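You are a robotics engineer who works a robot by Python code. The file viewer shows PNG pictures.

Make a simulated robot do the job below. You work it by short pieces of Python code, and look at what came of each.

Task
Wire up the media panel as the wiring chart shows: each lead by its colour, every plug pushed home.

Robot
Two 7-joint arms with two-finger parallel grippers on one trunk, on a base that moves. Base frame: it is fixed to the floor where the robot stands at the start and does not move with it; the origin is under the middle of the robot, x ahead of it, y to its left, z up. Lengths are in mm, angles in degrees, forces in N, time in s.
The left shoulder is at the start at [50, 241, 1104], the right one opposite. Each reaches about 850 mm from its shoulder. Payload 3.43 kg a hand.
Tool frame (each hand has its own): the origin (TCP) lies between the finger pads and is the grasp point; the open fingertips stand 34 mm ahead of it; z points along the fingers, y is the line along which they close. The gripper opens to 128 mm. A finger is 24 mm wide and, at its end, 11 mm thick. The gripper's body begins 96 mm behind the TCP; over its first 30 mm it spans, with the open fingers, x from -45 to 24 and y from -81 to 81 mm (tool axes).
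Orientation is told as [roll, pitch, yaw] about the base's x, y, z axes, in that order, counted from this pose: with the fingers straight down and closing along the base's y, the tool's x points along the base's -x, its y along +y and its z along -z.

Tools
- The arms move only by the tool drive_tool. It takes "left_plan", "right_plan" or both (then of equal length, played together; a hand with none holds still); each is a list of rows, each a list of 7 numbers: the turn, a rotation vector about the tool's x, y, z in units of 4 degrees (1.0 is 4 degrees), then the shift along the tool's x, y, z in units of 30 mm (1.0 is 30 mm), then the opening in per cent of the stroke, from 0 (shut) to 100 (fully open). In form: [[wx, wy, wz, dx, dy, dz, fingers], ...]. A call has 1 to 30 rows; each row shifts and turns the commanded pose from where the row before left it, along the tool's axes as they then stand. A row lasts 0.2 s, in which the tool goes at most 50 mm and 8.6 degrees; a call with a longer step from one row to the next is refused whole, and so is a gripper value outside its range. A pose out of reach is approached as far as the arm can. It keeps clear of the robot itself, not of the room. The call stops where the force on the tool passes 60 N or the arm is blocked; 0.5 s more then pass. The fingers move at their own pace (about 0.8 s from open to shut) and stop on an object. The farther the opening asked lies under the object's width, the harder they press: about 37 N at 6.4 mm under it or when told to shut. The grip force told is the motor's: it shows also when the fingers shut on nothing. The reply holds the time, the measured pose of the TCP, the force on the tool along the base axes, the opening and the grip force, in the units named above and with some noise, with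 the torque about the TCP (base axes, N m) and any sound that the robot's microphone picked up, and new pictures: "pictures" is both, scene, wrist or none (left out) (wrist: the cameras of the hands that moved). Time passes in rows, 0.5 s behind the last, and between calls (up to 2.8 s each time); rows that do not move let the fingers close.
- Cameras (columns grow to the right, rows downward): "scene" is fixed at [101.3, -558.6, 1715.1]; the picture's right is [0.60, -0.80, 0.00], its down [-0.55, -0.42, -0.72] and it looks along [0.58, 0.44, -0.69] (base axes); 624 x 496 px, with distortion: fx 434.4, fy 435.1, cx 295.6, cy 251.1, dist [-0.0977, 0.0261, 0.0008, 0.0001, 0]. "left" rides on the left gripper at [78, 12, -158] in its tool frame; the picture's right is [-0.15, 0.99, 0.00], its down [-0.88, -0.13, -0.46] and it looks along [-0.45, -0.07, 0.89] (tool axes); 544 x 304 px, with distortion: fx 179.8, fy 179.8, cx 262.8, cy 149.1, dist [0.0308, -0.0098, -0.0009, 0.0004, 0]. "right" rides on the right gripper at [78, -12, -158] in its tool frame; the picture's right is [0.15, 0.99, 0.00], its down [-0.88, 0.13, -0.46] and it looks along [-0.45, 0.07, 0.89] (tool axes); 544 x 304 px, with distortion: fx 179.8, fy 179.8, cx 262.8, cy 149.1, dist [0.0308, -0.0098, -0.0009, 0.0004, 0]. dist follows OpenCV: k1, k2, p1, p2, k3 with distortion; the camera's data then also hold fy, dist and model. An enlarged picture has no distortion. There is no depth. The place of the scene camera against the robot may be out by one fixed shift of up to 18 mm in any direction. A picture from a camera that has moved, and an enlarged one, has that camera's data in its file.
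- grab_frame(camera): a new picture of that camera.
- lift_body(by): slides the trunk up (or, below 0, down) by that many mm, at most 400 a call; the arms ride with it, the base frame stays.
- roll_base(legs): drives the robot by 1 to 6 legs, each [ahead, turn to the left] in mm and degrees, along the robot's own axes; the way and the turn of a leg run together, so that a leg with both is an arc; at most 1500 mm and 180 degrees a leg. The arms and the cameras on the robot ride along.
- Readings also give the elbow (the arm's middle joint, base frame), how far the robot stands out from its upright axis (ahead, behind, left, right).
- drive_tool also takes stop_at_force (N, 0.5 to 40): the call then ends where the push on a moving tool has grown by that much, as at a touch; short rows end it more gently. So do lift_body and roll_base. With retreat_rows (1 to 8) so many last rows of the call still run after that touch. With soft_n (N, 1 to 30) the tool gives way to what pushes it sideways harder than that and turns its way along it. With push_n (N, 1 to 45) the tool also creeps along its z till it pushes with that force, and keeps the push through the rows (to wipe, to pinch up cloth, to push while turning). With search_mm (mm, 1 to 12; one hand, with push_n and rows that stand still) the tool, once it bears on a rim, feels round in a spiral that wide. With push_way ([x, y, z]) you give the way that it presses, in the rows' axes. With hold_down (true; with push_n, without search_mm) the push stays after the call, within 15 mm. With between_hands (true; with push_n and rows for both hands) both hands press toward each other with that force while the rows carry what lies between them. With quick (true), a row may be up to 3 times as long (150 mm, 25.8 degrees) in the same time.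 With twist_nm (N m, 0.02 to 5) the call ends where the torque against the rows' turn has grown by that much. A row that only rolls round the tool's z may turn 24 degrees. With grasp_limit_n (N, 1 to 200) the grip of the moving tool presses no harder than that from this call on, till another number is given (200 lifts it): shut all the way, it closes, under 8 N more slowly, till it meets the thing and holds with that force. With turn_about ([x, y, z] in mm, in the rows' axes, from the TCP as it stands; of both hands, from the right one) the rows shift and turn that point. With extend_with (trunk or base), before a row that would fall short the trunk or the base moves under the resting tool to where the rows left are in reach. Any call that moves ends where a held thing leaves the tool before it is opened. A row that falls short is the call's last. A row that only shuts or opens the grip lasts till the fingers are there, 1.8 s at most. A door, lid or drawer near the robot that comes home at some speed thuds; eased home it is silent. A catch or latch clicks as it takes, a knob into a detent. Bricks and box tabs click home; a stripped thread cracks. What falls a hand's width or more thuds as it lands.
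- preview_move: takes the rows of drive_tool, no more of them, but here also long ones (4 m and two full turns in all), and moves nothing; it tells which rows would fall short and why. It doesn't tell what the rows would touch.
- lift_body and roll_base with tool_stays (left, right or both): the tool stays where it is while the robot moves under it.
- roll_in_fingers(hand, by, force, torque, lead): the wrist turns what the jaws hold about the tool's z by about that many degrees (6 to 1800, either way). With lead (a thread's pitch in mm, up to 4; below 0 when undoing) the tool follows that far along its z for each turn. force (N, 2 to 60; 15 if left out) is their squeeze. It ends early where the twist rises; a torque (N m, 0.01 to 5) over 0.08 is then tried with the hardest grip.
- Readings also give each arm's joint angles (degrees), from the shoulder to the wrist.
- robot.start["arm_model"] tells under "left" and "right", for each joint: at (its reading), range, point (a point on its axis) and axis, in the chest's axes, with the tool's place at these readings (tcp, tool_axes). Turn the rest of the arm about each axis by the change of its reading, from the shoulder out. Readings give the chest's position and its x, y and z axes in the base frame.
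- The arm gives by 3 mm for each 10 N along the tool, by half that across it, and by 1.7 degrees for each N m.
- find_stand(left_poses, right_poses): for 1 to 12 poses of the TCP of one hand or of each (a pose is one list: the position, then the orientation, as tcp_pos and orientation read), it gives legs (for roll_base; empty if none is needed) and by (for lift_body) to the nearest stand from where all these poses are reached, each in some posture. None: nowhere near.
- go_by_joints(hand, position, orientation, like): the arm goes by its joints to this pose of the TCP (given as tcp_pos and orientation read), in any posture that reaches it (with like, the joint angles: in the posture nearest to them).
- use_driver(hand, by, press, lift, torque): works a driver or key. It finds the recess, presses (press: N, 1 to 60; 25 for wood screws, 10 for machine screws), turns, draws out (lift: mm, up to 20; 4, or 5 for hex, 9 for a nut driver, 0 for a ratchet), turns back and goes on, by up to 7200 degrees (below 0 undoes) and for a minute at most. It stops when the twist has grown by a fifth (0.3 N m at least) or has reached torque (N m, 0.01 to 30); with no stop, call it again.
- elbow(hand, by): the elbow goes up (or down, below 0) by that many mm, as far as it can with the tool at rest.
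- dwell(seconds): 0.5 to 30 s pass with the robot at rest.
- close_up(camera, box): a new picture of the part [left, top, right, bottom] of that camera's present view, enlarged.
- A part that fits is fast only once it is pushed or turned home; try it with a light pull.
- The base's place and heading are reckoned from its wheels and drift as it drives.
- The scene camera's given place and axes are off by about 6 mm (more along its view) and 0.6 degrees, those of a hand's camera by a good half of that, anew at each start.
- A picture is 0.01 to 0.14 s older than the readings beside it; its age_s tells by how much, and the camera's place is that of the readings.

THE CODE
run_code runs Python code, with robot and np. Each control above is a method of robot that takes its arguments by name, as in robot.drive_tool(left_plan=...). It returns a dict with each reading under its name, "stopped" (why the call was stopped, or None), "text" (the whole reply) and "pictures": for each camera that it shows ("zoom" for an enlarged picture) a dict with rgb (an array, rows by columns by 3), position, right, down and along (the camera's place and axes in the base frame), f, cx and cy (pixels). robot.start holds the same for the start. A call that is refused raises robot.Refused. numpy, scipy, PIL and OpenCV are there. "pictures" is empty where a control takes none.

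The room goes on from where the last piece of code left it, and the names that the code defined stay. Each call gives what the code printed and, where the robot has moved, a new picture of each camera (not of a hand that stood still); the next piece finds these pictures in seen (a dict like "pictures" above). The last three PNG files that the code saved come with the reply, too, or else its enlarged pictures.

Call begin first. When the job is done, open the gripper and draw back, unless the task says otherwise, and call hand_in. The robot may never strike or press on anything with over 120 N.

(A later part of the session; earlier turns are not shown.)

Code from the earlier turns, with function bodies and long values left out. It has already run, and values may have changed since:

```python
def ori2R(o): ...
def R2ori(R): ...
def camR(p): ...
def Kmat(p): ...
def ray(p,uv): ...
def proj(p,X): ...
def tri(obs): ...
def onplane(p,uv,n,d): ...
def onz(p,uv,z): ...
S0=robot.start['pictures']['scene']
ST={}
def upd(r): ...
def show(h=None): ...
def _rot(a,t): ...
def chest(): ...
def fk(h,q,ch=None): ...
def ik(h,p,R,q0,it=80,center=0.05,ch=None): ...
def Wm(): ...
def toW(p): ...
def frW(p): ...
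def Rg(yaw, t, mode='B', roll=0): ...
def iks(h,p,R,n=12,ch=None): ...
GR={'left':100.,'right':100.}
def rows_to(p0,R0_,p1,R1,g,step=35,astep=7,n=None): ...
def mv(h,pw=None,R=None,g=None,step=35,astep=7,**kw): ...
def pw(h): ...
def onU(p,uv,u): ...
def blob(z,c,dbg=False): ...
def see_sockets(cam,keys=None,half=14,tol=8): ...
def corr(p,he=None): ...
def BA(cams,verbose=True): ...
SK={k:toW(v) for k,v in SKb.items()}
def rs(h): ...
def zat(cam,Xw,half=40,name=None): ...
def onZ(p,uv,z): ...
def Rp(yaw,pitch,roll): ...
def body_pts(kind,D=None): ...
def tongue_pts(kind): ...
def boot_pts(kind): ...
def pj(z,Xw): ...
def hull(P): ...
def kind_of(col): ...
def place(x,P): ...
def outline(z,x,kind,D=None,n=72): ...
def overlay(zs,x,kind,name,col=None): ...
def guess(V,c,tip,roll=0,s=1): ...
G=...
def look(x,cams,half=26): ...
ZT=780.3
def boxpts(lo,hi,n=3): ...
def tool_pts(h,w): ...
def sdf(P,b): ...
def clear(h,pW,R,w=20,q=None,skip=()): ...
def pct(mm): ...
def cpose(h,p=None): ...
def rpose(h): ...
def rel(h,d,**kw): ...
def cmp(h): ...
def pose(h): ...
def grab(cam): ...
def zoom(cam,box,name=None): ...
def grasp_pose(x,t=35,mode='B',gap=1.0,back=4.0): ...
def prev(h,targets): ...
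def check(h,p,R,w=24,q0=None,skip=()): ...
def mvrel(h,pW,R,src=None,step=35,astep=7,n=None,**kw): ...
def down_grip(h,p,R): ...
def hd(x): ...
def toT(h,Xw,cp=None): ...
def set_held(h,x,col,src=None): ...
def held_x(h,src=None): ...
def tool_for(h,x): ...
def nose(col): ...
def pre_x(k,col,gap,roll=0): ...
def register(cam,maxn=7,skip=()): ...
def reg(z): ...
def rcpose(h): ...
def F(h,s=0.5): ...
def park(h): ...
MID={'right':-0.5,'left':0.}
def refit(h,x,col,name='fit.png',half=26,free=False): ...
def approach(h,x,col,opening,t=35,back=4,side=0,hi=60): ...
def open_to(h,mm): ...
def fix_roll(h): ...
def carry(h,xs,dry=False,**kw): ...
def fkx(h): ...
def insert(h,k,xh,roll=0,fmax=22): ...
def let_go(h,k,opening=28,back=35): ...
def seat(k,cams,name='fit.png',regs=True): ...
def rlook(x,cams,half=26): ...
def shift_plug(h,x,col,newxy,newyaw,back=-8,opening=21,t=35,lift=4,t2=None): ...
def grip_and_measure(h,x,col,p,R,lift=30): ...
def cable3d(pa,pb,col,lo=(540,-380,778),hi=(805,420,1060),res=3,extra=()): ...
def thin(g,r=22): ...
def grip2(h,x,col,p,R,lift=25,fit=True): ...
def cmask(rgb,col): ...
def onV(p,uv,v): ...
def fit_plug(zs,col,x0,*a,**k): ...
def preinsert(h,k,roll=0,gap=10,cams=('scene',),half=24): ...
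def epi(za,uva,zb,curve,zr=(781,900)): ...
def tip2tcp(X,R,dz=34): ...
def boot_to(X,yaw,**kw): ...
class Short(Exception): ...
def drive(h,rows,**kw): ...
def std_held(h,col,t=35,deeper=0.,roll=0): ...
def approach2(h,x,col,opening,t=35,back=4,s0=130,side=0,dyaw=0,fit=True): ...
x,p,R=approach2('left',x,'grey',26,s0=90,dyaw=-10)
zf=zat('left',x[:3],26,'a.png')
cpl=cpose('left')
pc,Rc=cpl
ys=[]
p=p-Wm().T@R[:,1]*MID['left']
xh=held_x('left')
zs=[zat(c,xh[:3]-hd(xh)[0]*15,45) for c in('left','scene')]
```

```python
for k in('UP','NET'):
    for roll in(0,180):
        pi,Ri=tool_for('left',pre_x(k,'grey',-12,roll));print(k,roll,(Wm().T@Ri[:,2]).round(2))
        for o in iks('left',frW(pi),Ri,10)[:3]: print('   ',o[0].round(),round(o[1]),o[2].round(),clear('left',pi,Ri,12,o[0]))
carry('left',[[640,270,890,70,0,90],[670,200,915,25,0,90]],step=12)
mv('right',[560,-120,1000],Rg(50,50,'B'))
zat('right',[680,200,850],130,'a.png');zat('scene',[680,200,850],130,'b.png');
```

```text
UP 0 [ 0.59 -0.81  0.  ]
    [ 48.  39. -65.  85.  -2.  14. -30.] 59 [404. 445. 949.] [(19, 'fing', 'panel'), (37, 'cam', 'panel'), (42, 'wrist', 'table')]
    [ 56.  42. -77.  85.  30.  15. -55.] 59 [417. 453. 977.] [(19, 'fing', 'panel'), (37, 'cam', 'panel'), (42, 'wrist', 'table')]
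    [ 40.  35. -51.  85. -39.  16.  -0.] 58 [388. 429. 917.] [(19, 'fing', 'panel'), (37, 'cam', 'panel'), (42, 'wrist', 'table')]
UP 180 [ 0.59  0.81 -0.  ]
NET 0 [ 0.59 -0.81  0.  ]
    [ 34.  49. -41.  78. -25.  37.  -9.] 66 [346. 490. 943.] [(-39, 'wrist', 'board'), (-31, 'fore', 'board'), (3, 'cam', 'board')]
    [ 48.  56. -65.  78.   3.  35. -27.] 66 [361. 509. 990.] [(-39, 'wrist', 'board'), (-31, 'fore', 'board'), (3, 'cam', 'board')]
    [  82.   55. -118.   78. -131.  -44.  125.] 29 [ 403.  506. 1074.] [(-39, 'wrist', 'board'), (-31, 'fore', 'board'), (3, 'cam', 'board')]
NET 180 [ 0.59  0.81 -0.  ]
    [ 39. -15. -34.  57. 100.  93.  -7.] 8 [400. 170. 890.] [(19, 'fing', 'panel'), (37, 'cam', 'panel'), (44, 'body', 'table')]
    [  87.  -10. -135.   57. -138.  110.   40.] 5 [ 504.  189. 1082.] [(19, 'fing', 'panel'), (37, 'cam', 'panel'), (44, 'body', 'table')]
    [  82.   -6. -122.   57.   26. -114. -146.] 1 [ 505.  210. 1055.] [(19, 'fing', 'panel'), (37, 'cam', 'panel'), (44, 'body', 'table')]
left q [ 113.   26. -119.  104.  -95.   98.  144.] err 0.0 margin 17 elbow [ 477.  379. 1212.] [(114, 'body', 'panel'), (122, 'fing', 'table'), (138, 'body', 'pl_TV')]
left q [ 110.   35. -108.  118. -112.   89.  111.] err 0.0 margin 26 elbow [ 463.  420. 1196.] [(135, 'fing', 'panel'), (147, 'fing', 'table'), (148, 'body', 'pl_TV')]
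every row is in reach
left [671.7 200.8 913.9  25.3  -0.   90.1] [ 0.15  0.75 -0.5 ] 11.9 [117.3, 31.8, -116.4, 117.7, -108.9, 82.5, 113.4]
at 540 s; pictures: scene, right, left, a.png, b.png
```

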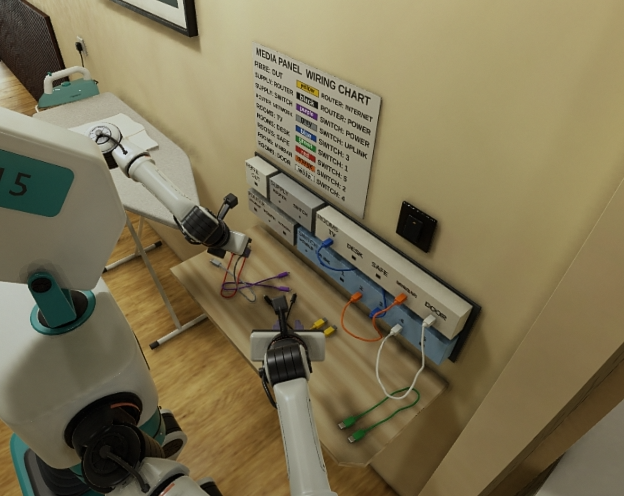

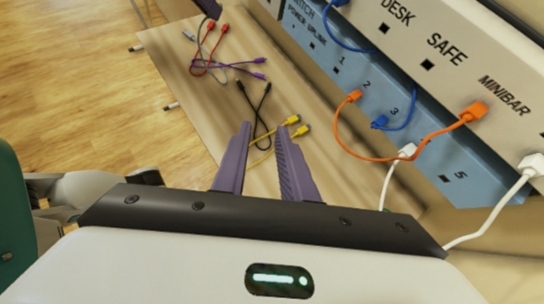

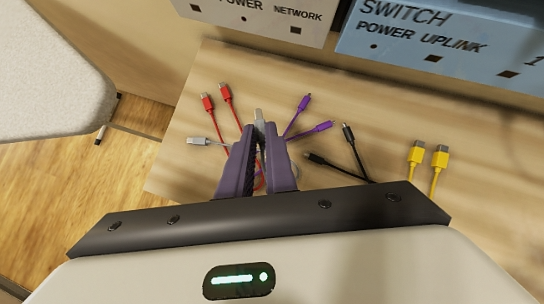

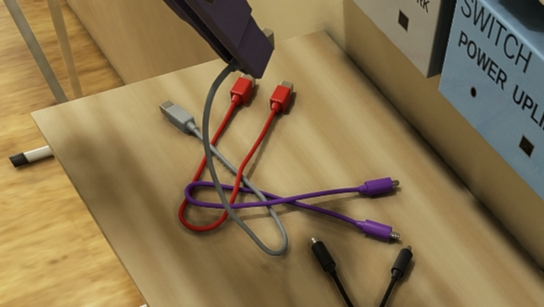

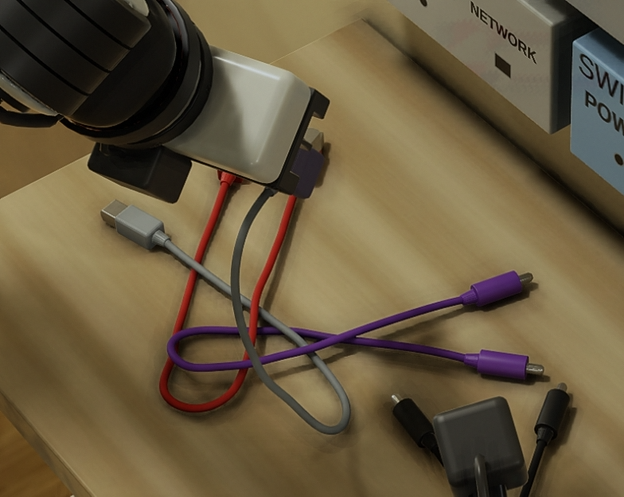

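```python
mv('right',[600,-150,1030],Rg(45,50,'B'))
carry('left',[[700,130,920,10,0,55],[725,70,910,0,0,10],[750,45,905,0,0,0]],step=10,astep=5)
zat('right',[690,160,850],140,'a.png')
xh,zs=preinsert('left','UP',0,cams=('right','scene'),half=26)
```

```text
left q [  79.   55.  -79.  125. -130.   61.  101.] err 0.0 margin 19 elbow [ 407.  503. 1071.] [(115, 'fing', 'panel'), (134, 'fing', 'pl_TV'), (135, 'fing', 'table')]
left q [ 61.  57. -84. 108. -97.  -4.  70.] err 0.0 margin 36 elbow [ 379.  511. 1018.] [(63, 'body', 'table'), (71, 'fore', 'board'), (85, 'wrist', 'table')]
left q [  66.   49.  -94.   97. -107.  -20.   87.] err 0.0 margin 47 elbow [ 413.  481. 1013.] [(42, 'wrist', 'table'), (43, 'body', 'table'), (56, 'fore', 'board')]
every row is in reach
left [751.5  45.5 905.8   0.1  -0.2  -0.1] [ 0.27  0.67 -1.2 ] 11.9 [48.9, 47.0, -71.2, 97.1, -143.1, -9.9, 114.4]
left q [  70.   45.  -99.   91. -110.  -22.   94.] err 0.0 margin 48 elbow [ 430.  466. 1023.] [(41, 'fing', 'panel'), (42, 'wrist', 'table'), (43, 'body', 'table')]
reg left ['SP', 'UP', 'DESK'] [ 0.52  1.02  1.28 -0.02 -0.01 -0.03] res 0.06
held rel [-10.2  -0.1   0.4   0.1  -0.1   0. ] F [ 0.18 -0.05 -0.31]
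reg right ['SAFE', 'DESK', 'S5', 'S1', 'UP', 'SP'] [-1.08  0.57 -0.26 -0.04 -0.01 -0.14] res 0.05
at 549 s; pictures: scene, right, left, a.png, fit.png
```

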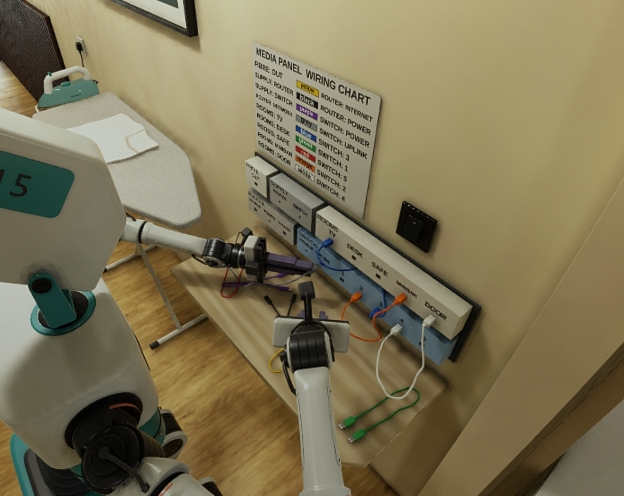

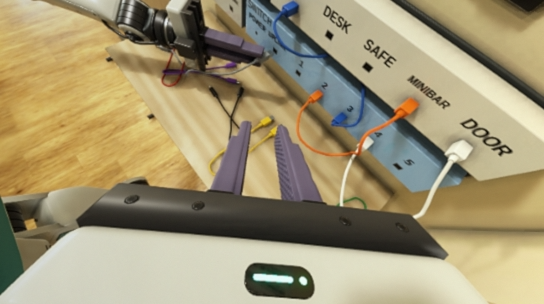

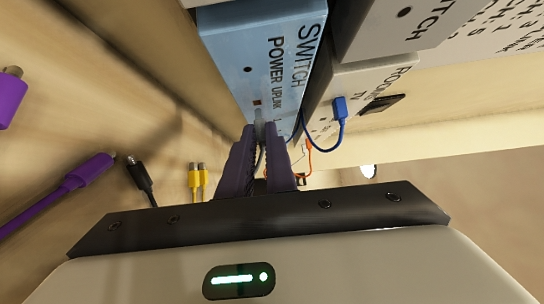

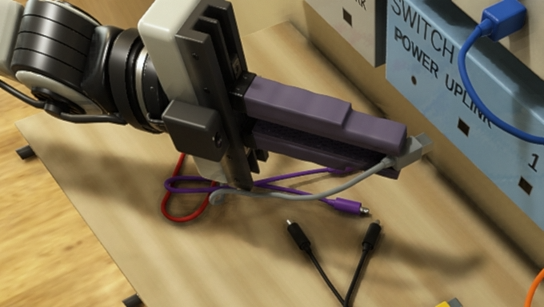

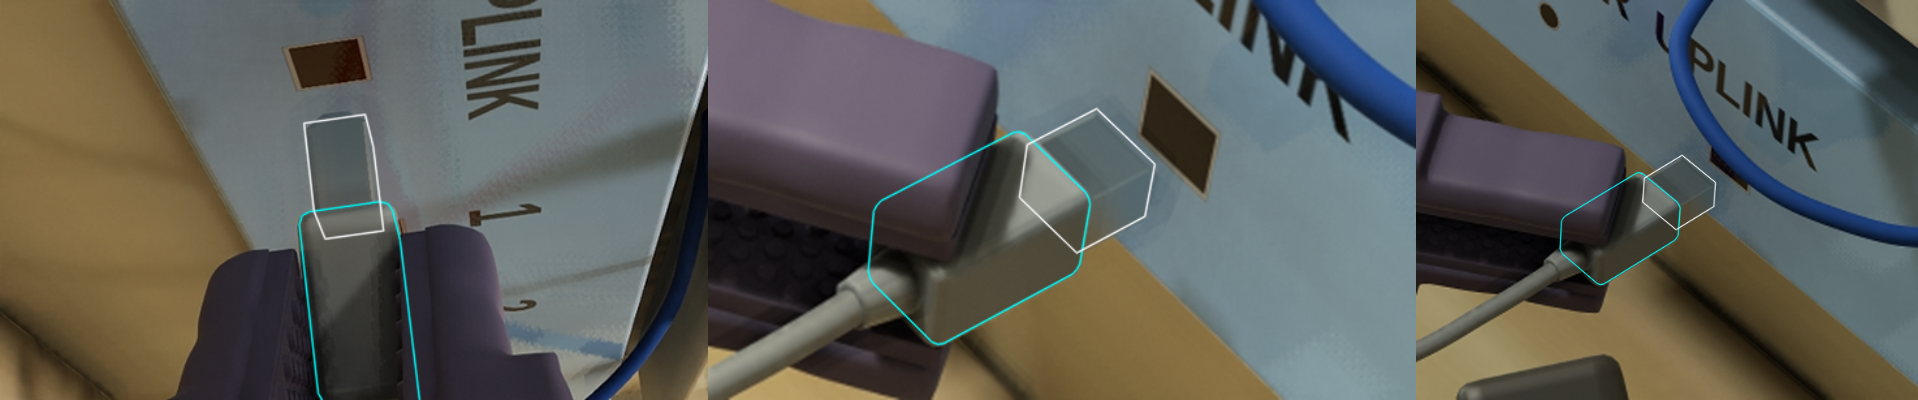

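```python
ok=insert('left','UP',xh,0,fmax=20)
if ok:
    let_go('left','UP',back=35)
    zat('right',SK['UP']-[12,0,0],22,'a.png')
    rel('left',[-35,20,60],step=12);show('left')
    T=[([660,160,1000],Rg(0,35,'B',roll=-45)),([630,200,1000],Rg(0,30,'B'))]
    print(prev('left',T))
    for p_,R_ in T: mv('left',p_,R_,astep=5);show('left')
    zat('right',[690,200,810],130,'b.png');zat('left',[690,220,800],110,'c.png')
```

```text
[(-1.8, -0.2, 0.3, -0.1), (0.7, -0.1, 0.6, 0.3), (1.2, 0.1, 0.5, -0.7), (2.0, 1.5, 0.4, -0.3), (3.1, 3.7, 0.7, -0.4), (5.3, 2.8, 1.2, 0.0), (6.5, 5.0, 1.2, -0.4), (8.0, 7.6, 3.0, -0.8), (9.2, 10.1, 3.2, -0.9), (12.9, 7.8, 1.7, -0.2), (13.8, 8.5, 1.3, -1.8), (14.1, 12.5, 2.1, -0.8), (13.5, 17.8, 4.2, -0.1), (13.4, 19.8, 4.6, 0.6), (13.4, 23.9, 3.9, -0.4)]
home [13.41  0.92  0.56] 11.9
eased to [-3.74 -3.32 -1.25]
left [732.5, -32.9, 964.0] [90.2, 0.0, -155.8] F [0.4, -1.1, -0.2] w 28.0 g 0.2 q [63.3, 58.6, -81.8, 104.3, -134.0, -12.3, 116.5]
every row is in reach
left [679.1, 20.7, 1001.6] [50.4, 24.2, -165.8] F [0.8, -0.9, -0.7] w 28.0 g 0.1 q [141.2, 56.0, -143.7, 123.9, -96.3, 17.1, 88.4]
left [659.1, 63.6, 999.7] [0.2, 30.0, 167.9] F [-0.4, -0.2, 0.3] w 28.0 g 0.1 q [138.8, 42.1, -126.0, 121.8, -90.1, 64.0, 77.0]
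at 581 s; pictures: scene, left, a.png, b.png, c.png
```

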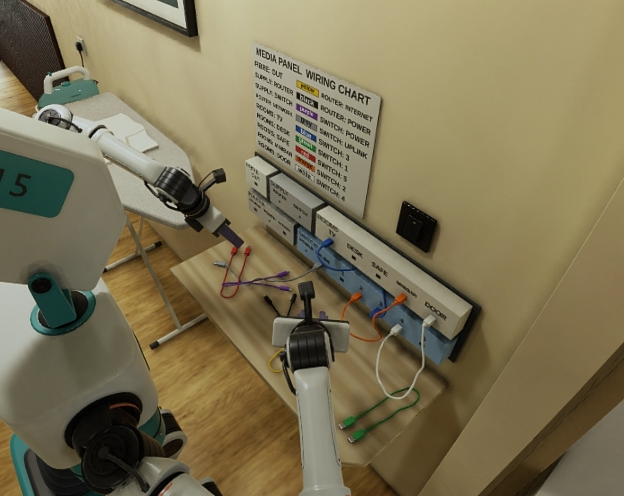

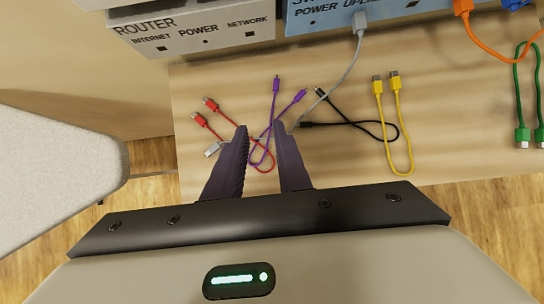

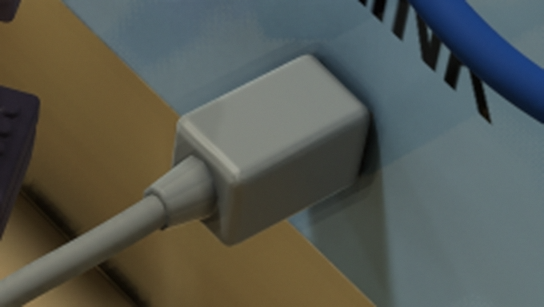

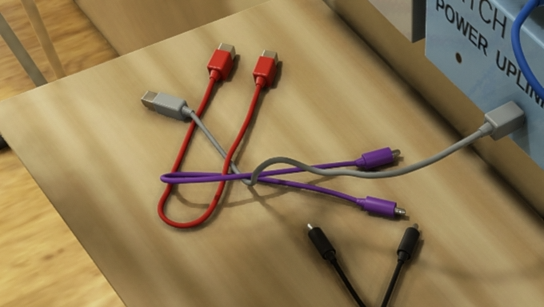

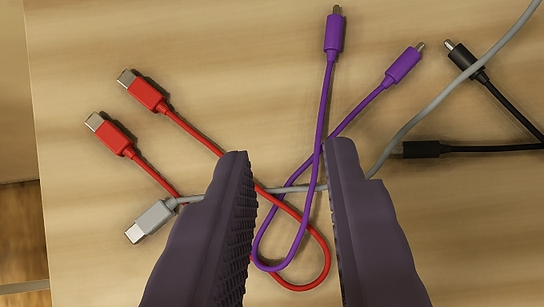

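```python
register('left')
for k,nm in(('p1','a.png'),('p2',None)):
    x0=G[k].copy();x0[2]=787;x0[4]=0
    G[k]=fit_plug(rlook(x0,['left','right']),'purple',x0,name=nm)
x=G['p1'].copy()
x,p,R=approach2('left',x,'purple',24,s0=110)
```

```text
reg left ['NET', 'SP', 'RP', 'INT'] [-0.01  1.26 -0.38  0.01  0.02  0.07] res 0.03
purple x [774.5 165.8 786.5 -13.3   0.   -0. ] low 780.1 med 0.07 inl 0.97 
purple x [743.5 118.3 786.2 -50.4  -0.4  -0. ] low 779.7 med 0.06 inl 0.93 
left q [  81.   40.  -95.   97. -128.   58.   57.] err 0.0 margin 36 elbow [ 456.  446. 1062.] [(21, 'fing', 'table'), (51, 'cam', 'panel'), (59, 'fing', 'panel')]
purple x [775.8 164.8 786.5 -13.4   0.    0. ] low 780.1 med 0.05 inl 0.97 
purple x [773.1 165.2 786.5 -13.2   0.    0. ] low 780.1 med 0.05 inl 0.97 
to go [-0.6  1.  27.1] w 23.9 [104.5, 37.4, -122.7, 101.7, -119.0, 45.8, 69.5] [-0.04  0.2  -0.3 ]
at 584 s; pictures: scene, left, a.png, fit.png
```

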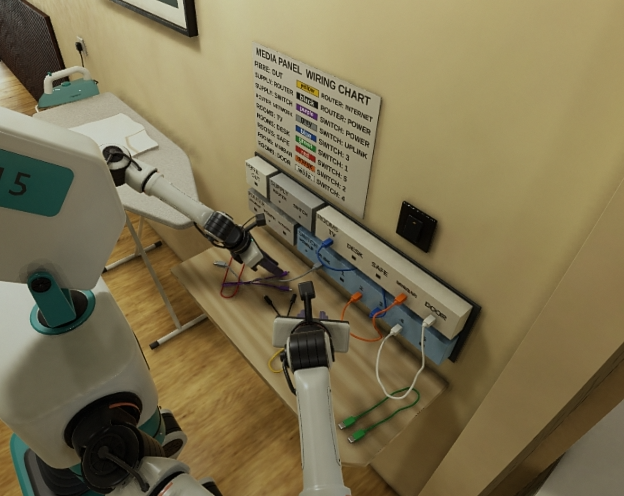

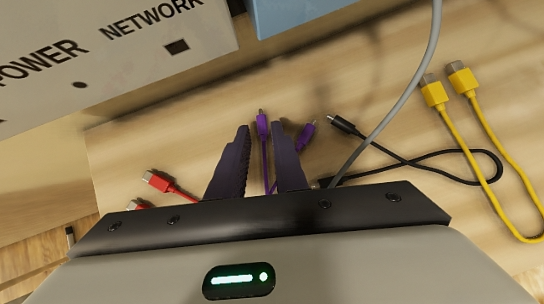

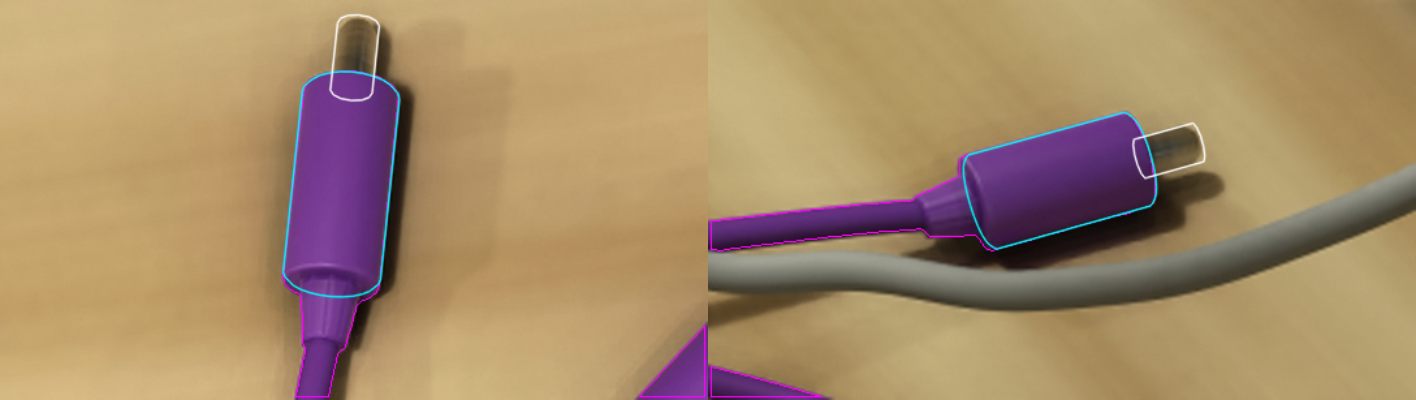

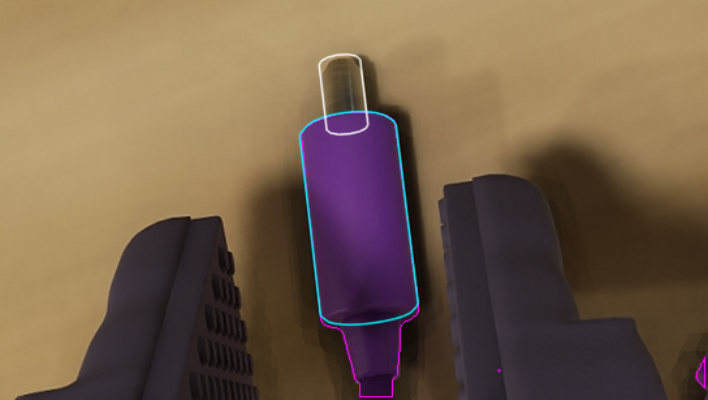

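```python
xx=grip2('left',x,'purple',p,R,15)
if xx is not None:
    carry('left',[[755,150,830,-8,0,0],[750,110,903,0,0,0]],step=12)
    xh,zs=preinsert('left','SP',0,cams=('right','scene'),half=22)
```

```text
STOP stopped in row 7 (left hand): the force on the tool changed by as much as was asked; the commanded pose now lies on the row's line, as far along as the tool got
touch at [ 1.36  0.2  -1.  ] [-0.2, -0.2, 0.6]
grip 11.5 37.1 [0.6, 0.0, 0.5]
purple x [774.1 164.9 786.3 -13.4   0.    0. ] low 779.9 med 0.07 inl 0.8 
in hand [ 1.07  0.23 36.66] axis [0.81 0.01 0.58]
left q [  88.   39.  -97.  104. -127.   67.   69.] err 0.0 margin 37 elbow [ 465.  438. 1092.] [(59, 'fing', 'panel'), (64, 'fing', 'table'), (75, 'cam', 'panel')]
left q [ 101.   29. -100.  101. -116.   75.   80.] err 0.0 margin 40 elbow [ 486.  389. 1156.] [(50, 'fing', 'pl_UP'), (66, 'fing', 'panel'), (83, 'body', 'pl_TV')]
every row is in reach
left [750.  110.  902.2   0.2   0.1  -0.1] [ 0.7   0.56 -0.6 ] 11.5 [111.5, 25.7, -113.1, 101.1, -109.9, 66.2, 84.7]
left q [ 101.   26. -100.   94. -115.   73.   76.] err 0.0 margin 42 elbow [ 492.  377. 1155.] [(37, 'fing', 'pl_UP'), (38, 'fing', 'panel'), (55, 'body', 'pl_TV')]
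reg left ['SS', 'SR', 'SP', 'NET', 'S1', 'RP', 'INT'] [ 0.4   0.62  0.05  0.02  0.02 -0.  ] res 0.07
held rel [-11.3   0.3   0.7   0.2  -0.   -0. ] F [ 0.1   0.21 -0.26]
reg right ['SAFE', 'DESK', 'S5', 'S1', 'SP'] [-1.09  0.55 -0.23 -0.04 -0.01 -0.14] res 0.07
at 597 s; pictures: scene, left, held.png, fit.png
```

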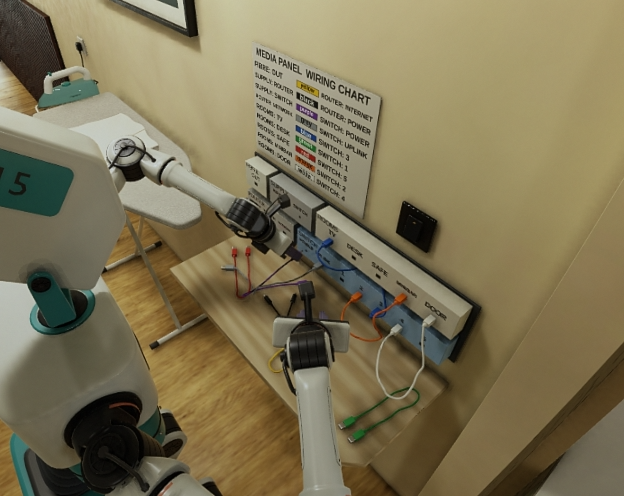

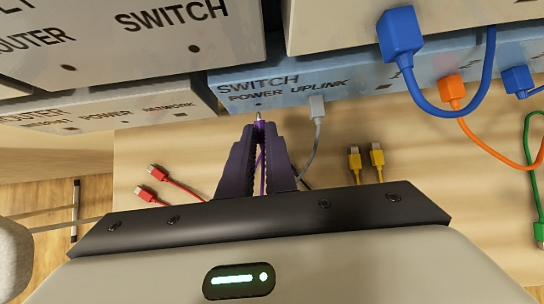

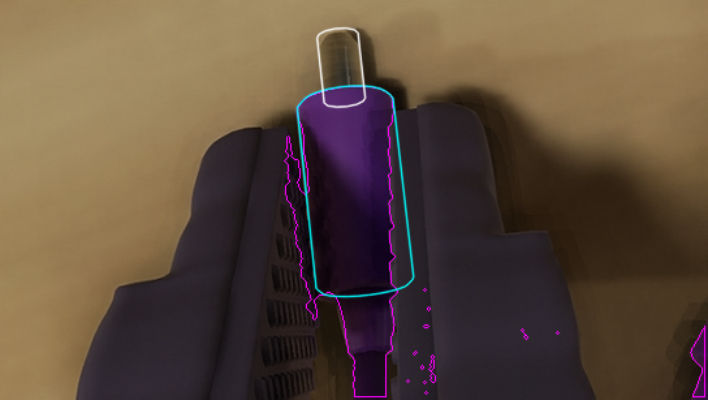

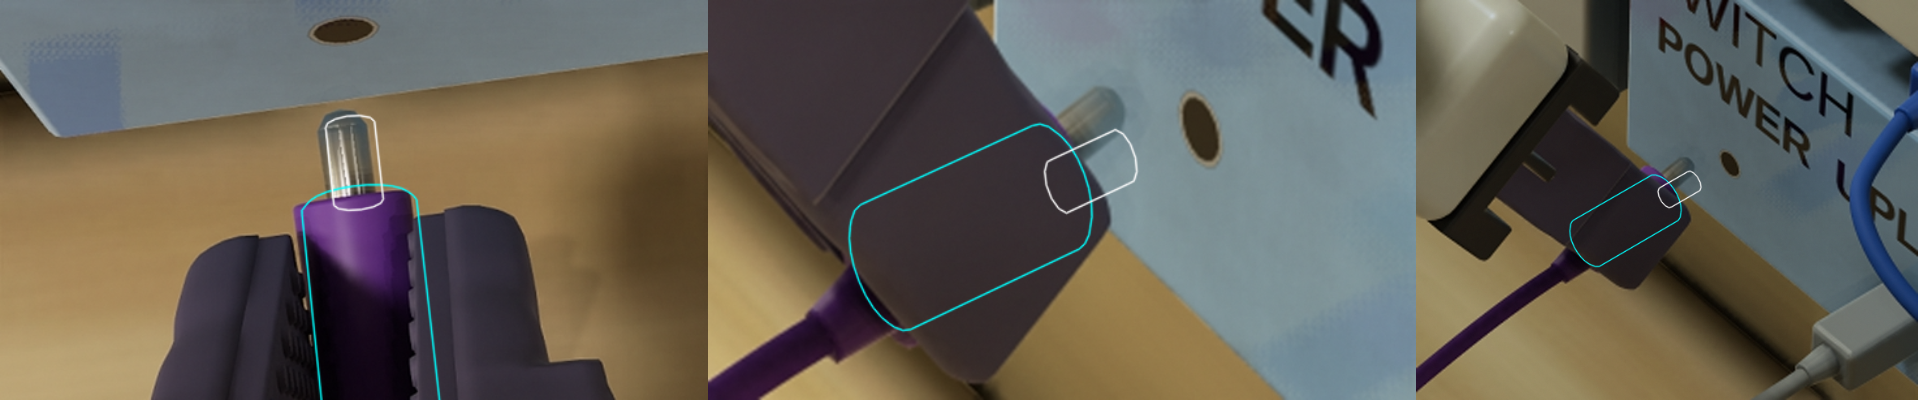

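```python
robot.dwell(seconds=2);upd(robot.dwell(seconds=.5));register('left');register('right')
c=xh[:3]+[-3,0,0]
za=reg(zat('left',c,30,'a.png'));zb=reg(zat('right',c,24,'b.png'));zc=zat('scene',c,26,'c.png')
```

```text
reg left ['SS', 'SR', 'SP', 'NET', 'S1', 'RP', 'INT'] [0.43 0.5  0.08 0.03 0.01 0.  ] res 0.05
reg right ['SAFE', 'DESK', 'S5', 'S1', 'SP'] [-1.11  0.53 -0.26 -0.04 -0.01 -0.13] res 0.08
at 599 s; pictures: scene, a.png, b.png, c.png
```

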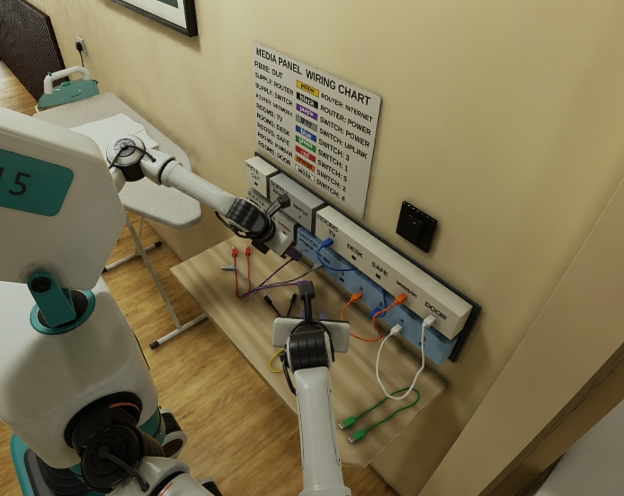

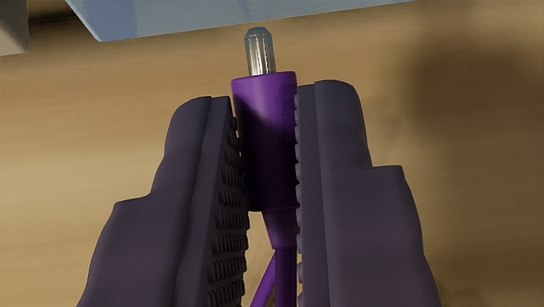

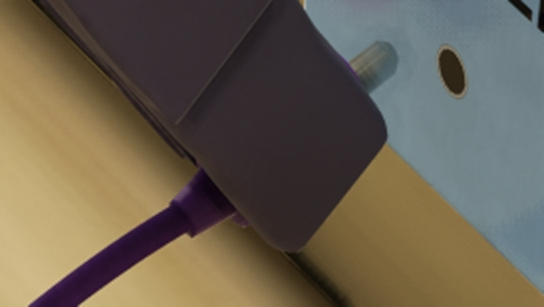

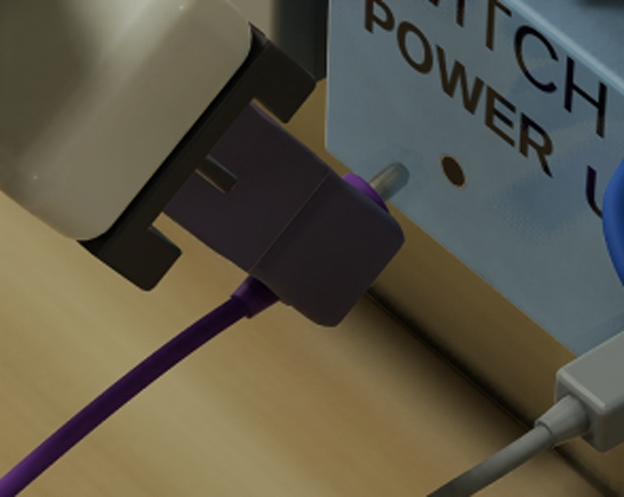

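```python
T_,e=tri([(za,(258,37)),(zb,(384,55)),(zc,(398,174))]);print(toW(T_)-SK['SP'],e)
B_,e=tri([(za,(284,247)),(zb,(185,218)),(zc,(243,304))]);print(toW(B_)-SK['SP'],e)
d=toW(T_)-toW(B_);L=np.linalg.norm(d);d/=L;print(L,np.degrees(np.arctan2(d[1],d[0])),np.degrees(np.arcsin(d[2])))
xn=np.r_[toW(T_)-d*19.7,np.degrees(np.arctan2(d[1],d[0])),np.degrees(np.arcsin(d[2])),0]
overlay([za,zb,zc],xn,'round','fit.png');print(xn)
```

```text
[-13.97   0.62   7.3 ] [0.11, 0.2, 0.24]
[-53.33   0.49  -4.02] [0.6, 0.28, 0.35]
40.94645947810349 0.19251892815935384 16.03675628696092
[776.8  107.07 906.97   0.19  16.04   0.  ]
at 599 s; pictures: fit.png
```

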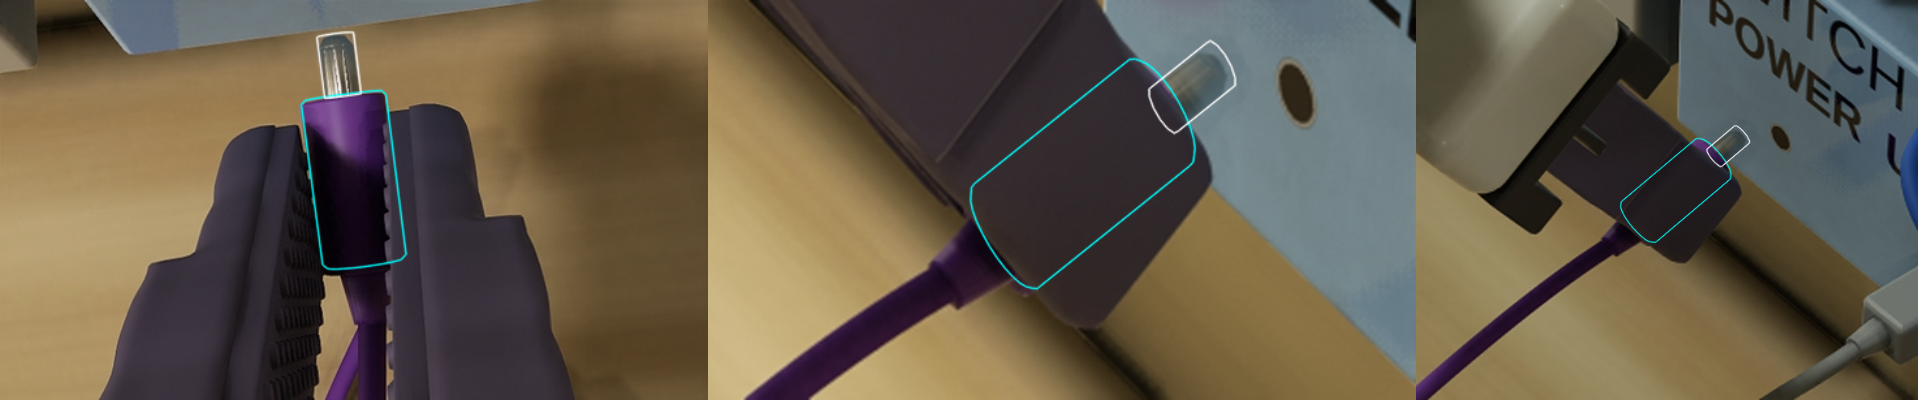

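```python
print(F('left',6))
za=reg(zat('left',c,30));zb=reg(zat('right',c,24));zc=zat('scene',c,26);overlay([za,zb,zc],xn,'round','fit.png')
```

```text
[-0.11  0.02 -0.23]
at 605 s; pictures: scene, fit.png
```

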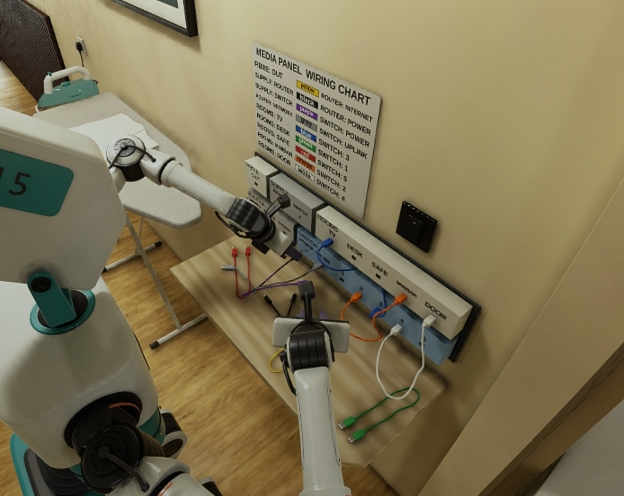

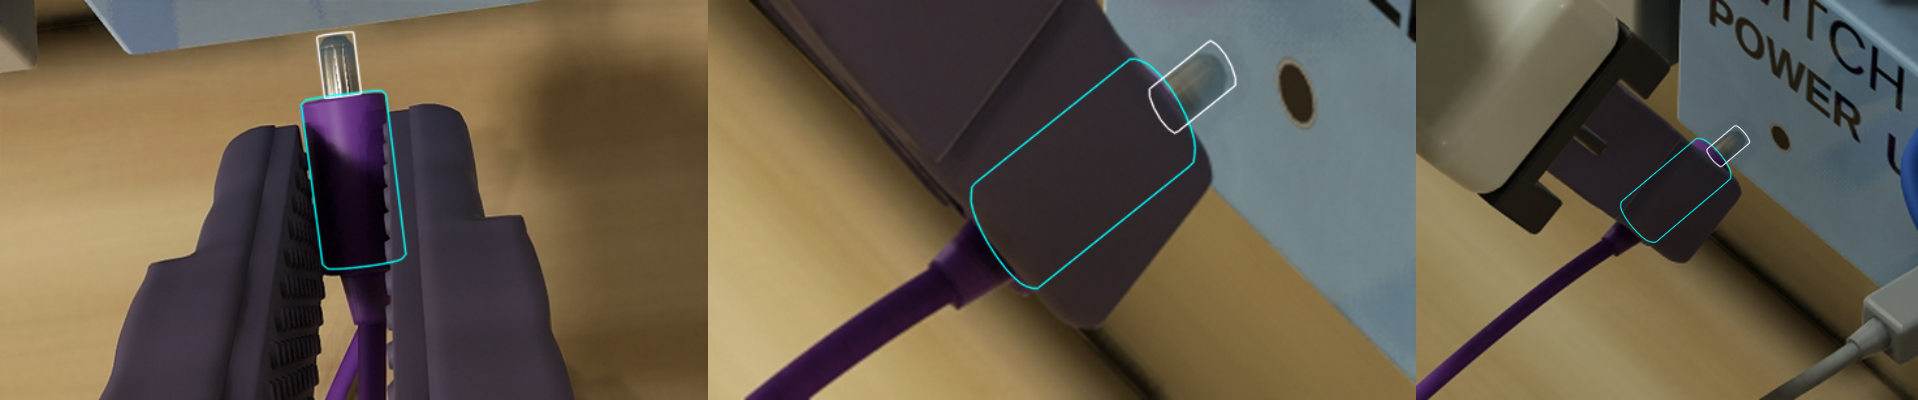

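```python
print('box top',onU(corr(S0),(316,212),809.8),onU(corr(S0),(246,163),809.6),'bottom',onU(corr(S0),(296,248),809.8))
set_held('left',xn,'purple',rcpose('left'))
pi,Ri=tool_for('left',pre_x('SP','purple',-9));check('left',pi,Ri,12)
carry('left',[pre_x('SP','purple',22)],step=5,astep=3)
xh,zs=preinsert('left','SP',0,gap=8,cams=('right','scene'),half=24)
```

```text
box top [ 809.8    76.32 1058.64] [ 809.6   376.27 1053.89] bottom [809.8  149.23 884.15]
left q [101.  17. -97.  68. -95.  78.  54.] err 0.0 margin 37 elbow [ 505.  330. 1157.] [(11, 'fing', 'panel'), (14, 'cam', 'wall'), (24, 'body', 'pl_TV')]
left q [102.  21. -98.  78. -95.  79.  60.] err 0.0 margin 36 elbow [ 499.  350. 1164.] [(38, 'cam', 'panel'), (39, 'body', 'pl_TV'), (39, 'fing', 'pl_UP')]
every row is in reach
left [766.7 106.7 904.6   0.1   0.1   0.1] [-0.47  1.23 -0.5 ] 11.5 [108.3, 19.4, -108.0, 77.7, -87.7, 72.6, 60.4]
left q [101.  19. -98.  73. -95.  79.  57.] err 0.0 margin 36 elbow [ 502.  341. 1161.] [(28, 'fing', 'panel'), (29, 'body', 'pl_TV'), (31, 'cam', 'wall')]
reg left ['SS', 'SR'] [ 0.7   0.83 -0.18 -0.01 -0.01  0.04] res 0.04
held rel [-7.8  1.6  0.2  0.1 -0.3 -0.2] F [ 0.24  0.4  -0.49]
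reg right ['SAFE', 'DESK', 'S5', 'S1', 'SP'] [-1.1   0.56 -0.26 -0.04 -0.01 -0.13] res 0.08
at 609 s; pictures: scene, left, fit.png
```

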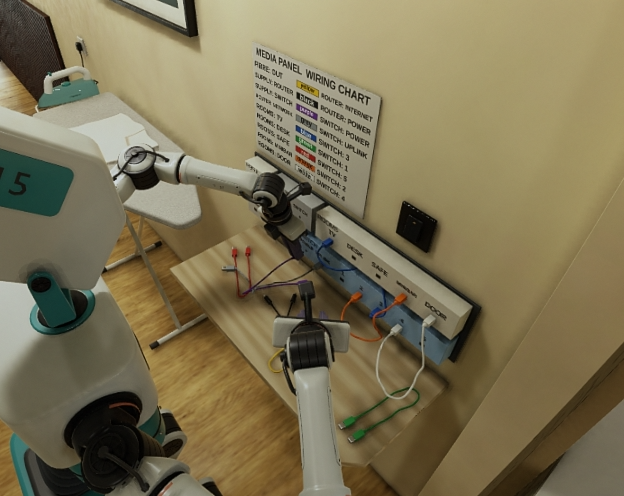

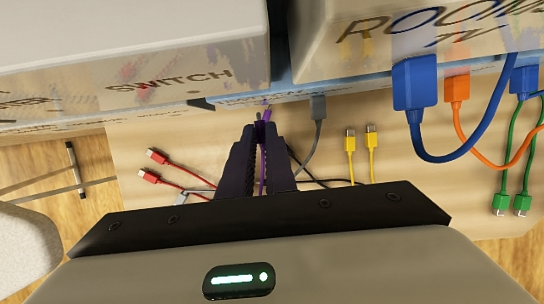

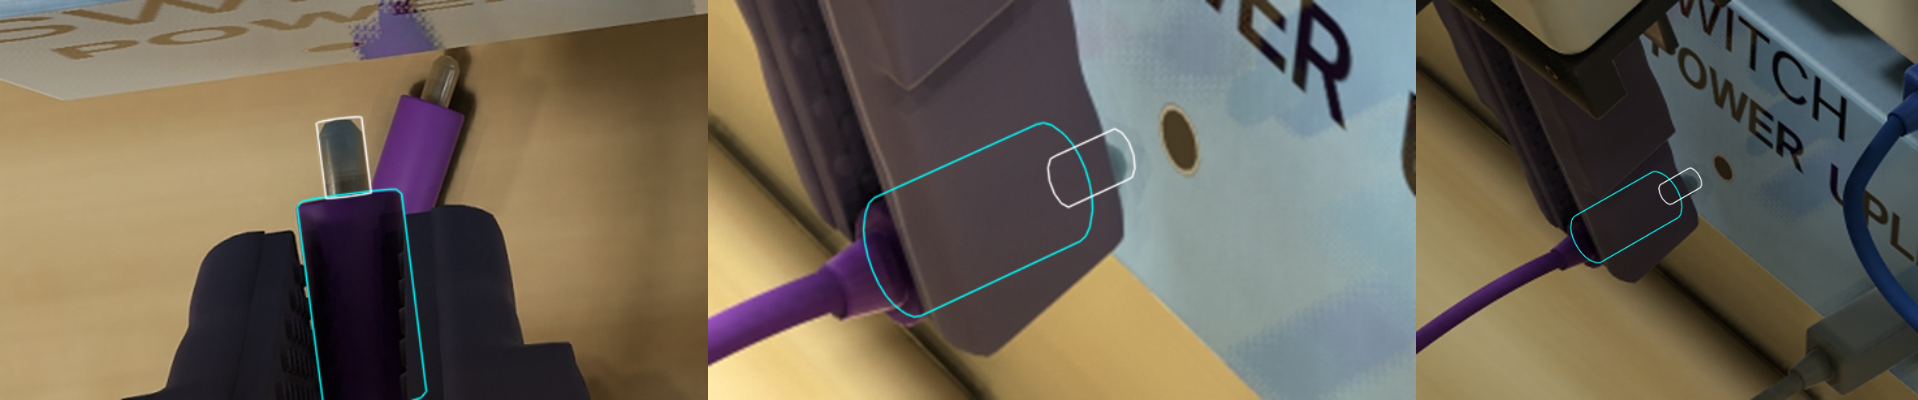

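```python
ok=insert('left','SP',xh,0,fmax=19)
zat('left',SK['SP']-[8,0,0],22,'a.png');zat('right',SK['SP']-[8,0,0],24,'b.png');
```

```text
[(-1.3, -0.5, 0.4, -0.1), (-1.0, 0.1, 0.5, 0.0), (1.3, 0.1, 1.3, -0.6), (1.9, 1.3, 1.2, 0.4), (3.1, 2.5, 0.2, 0.4), (4.8, 3.1, 1.5, 0.5), (5.1, 5.7, 1.1, 0.6), (6.3, 7.3, 2.7, 0.9), (6.7, 8.9, 3.0, 1.2), (9.8, 7.8, 1.0, 2.0), (11.7, 9.1, 1.4, 0.6), (11.3, 13.1, 1.2, 1.1), (10.8, 17.1, 2.2, 1.6), (10.7, 22.1, 2.9, -0.2)]
home [10.73  1.18  1.27] 11.5
at 627 s; pictures: scene, left, a.png, b.png
```

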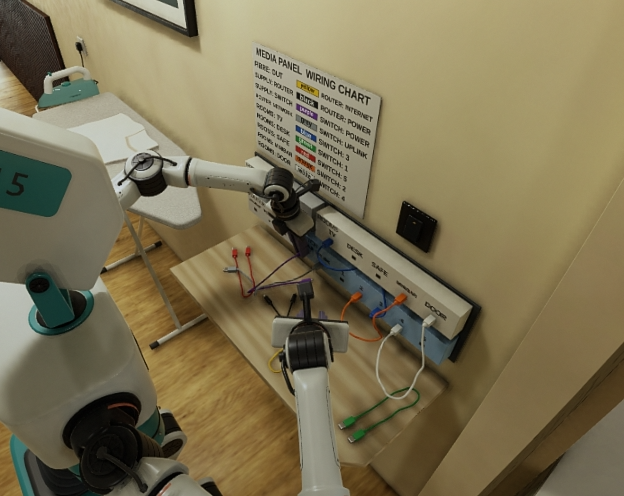

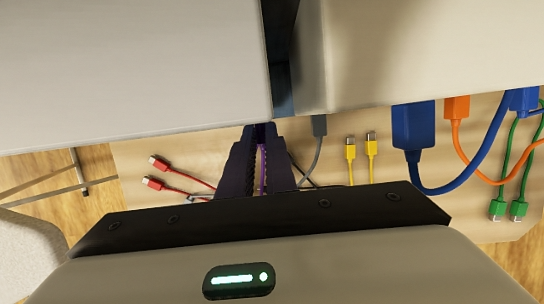

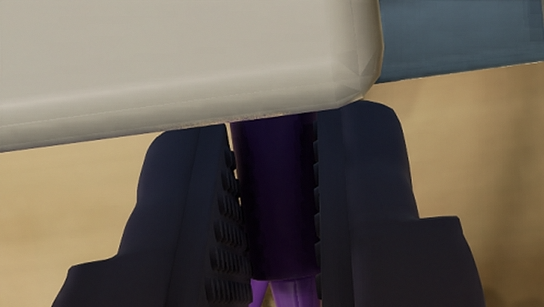

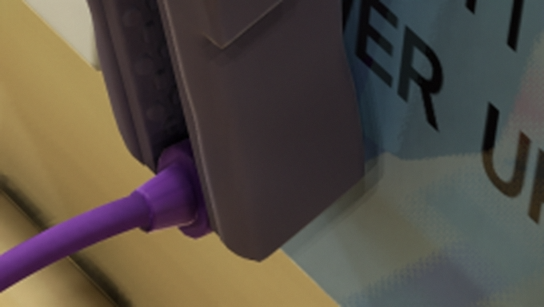

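```python
let_go('left','SP',back=30)
rel('left',[-35,0,10],step=10)
seat('SP',['right','left'])
mv('left',[660,190,1010],Rg(0,30,'B'));mv('left',[600,330,980],Rg(0,30,'B'))
zat('right',[690,200,810],130,'b.png');zat('left',[690,230,800],120,'c.png');
```

```text
eased to [-2.19 -1.46 -3.48]
reg right ['SAFE', 'DESK', 'S5', 'S1'] [ 0.63  0.42 -0.33 -0.05  0.01  0.02] res 0.05
reg left ['SS', 'SR', 'DESK', 'NET', 'RP', 'INT'] [-0.52  0.17  0.72  0.01  0.01  0.02] res 0.04
purple x [797.6 106.5 905.    0.1   0.1  -0. ] low 898.6 med 0.13 inl 0.83 
SP purple gap -0.48 side [ 0.  -0.1]
at 636 s; pictures: scene, left, fit.png, b.png, c.png
```

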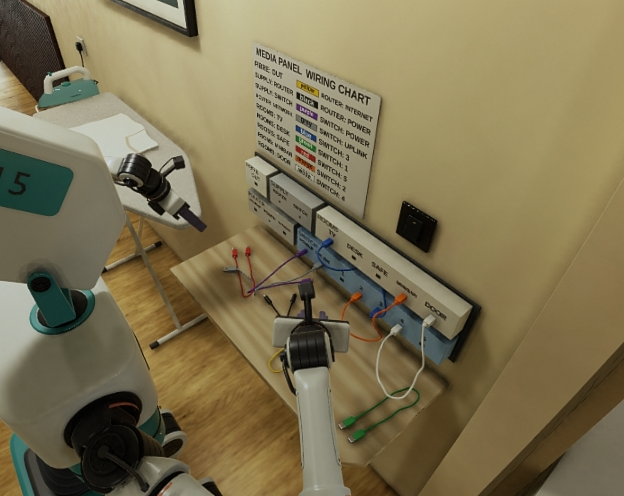

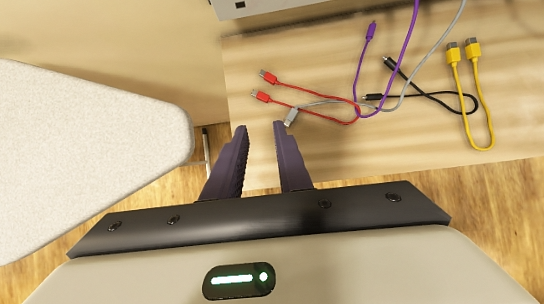

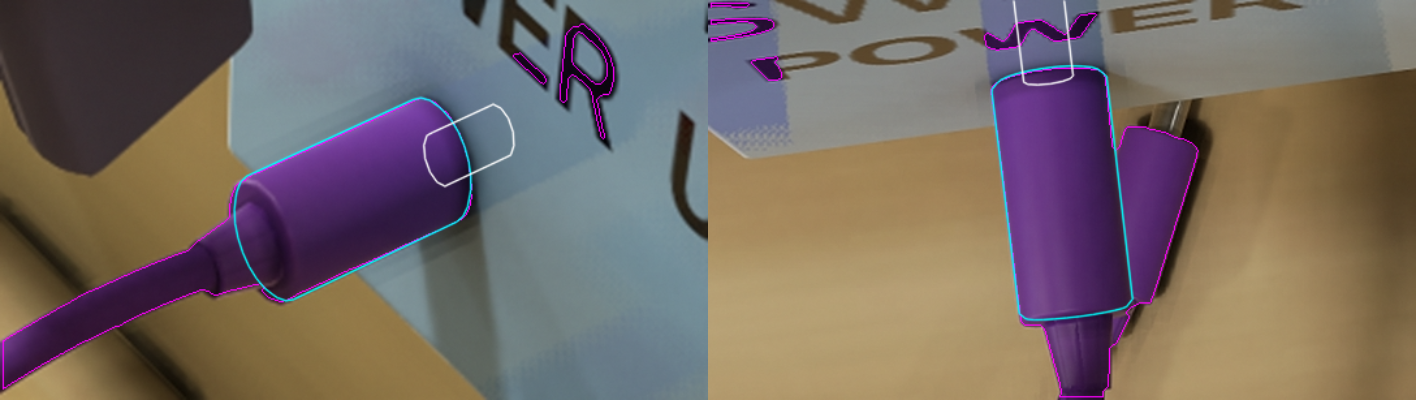

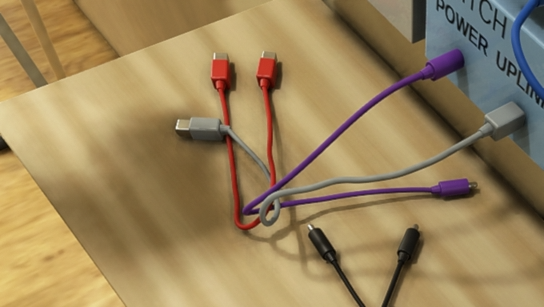

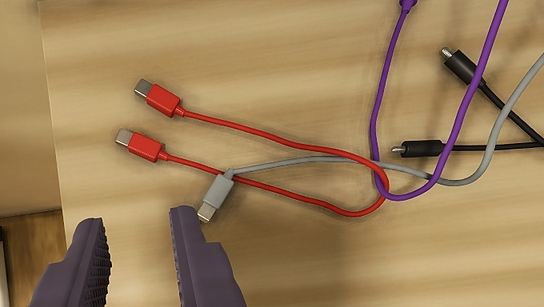

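```python
zc=zat('left',[690,230,800],120);x0=guess(zc,(218,191),(204,218));print(x0)
G['e1']=fit_plug(look(x0,['left','right'],30),'grey',x0,name='a.png',sig=[5,5,2,10,8,10])
x=G['e1'].copy()
R=Rg(x[3]-180,5,'B');pc_=tip2tcp(np.r_[x[:2]+hd(x)[0][:2]*3,ZT+2.5],R);GR['left']=pct(26);check('left',pc_,R,26)
mv('left',pc_+[0,0,70],R);mv('left',pc_+[0,0,22],R,step=15)
zs=look(x,['left'],35);overlay(zs,x,'flat','b.png')
```

```text
[669.45 275.68 786.   145.27   0.     0.  ]
grey x [667.6 276.3 787.5 141.1  -2.8  -1.3] low 780.8 med 0.04 inl 0.94 
left q [ 86.  51. -93.  94. -94.  78.   6.] err 0.0 margin 37 elbow [ 422.  490. 1087.] [(25, 'fing', 'table'), (58, 'body', 'board'), (68, 'cam', 'panel')]
at 639 s; pictures: scene, left, a.png, b.png
```

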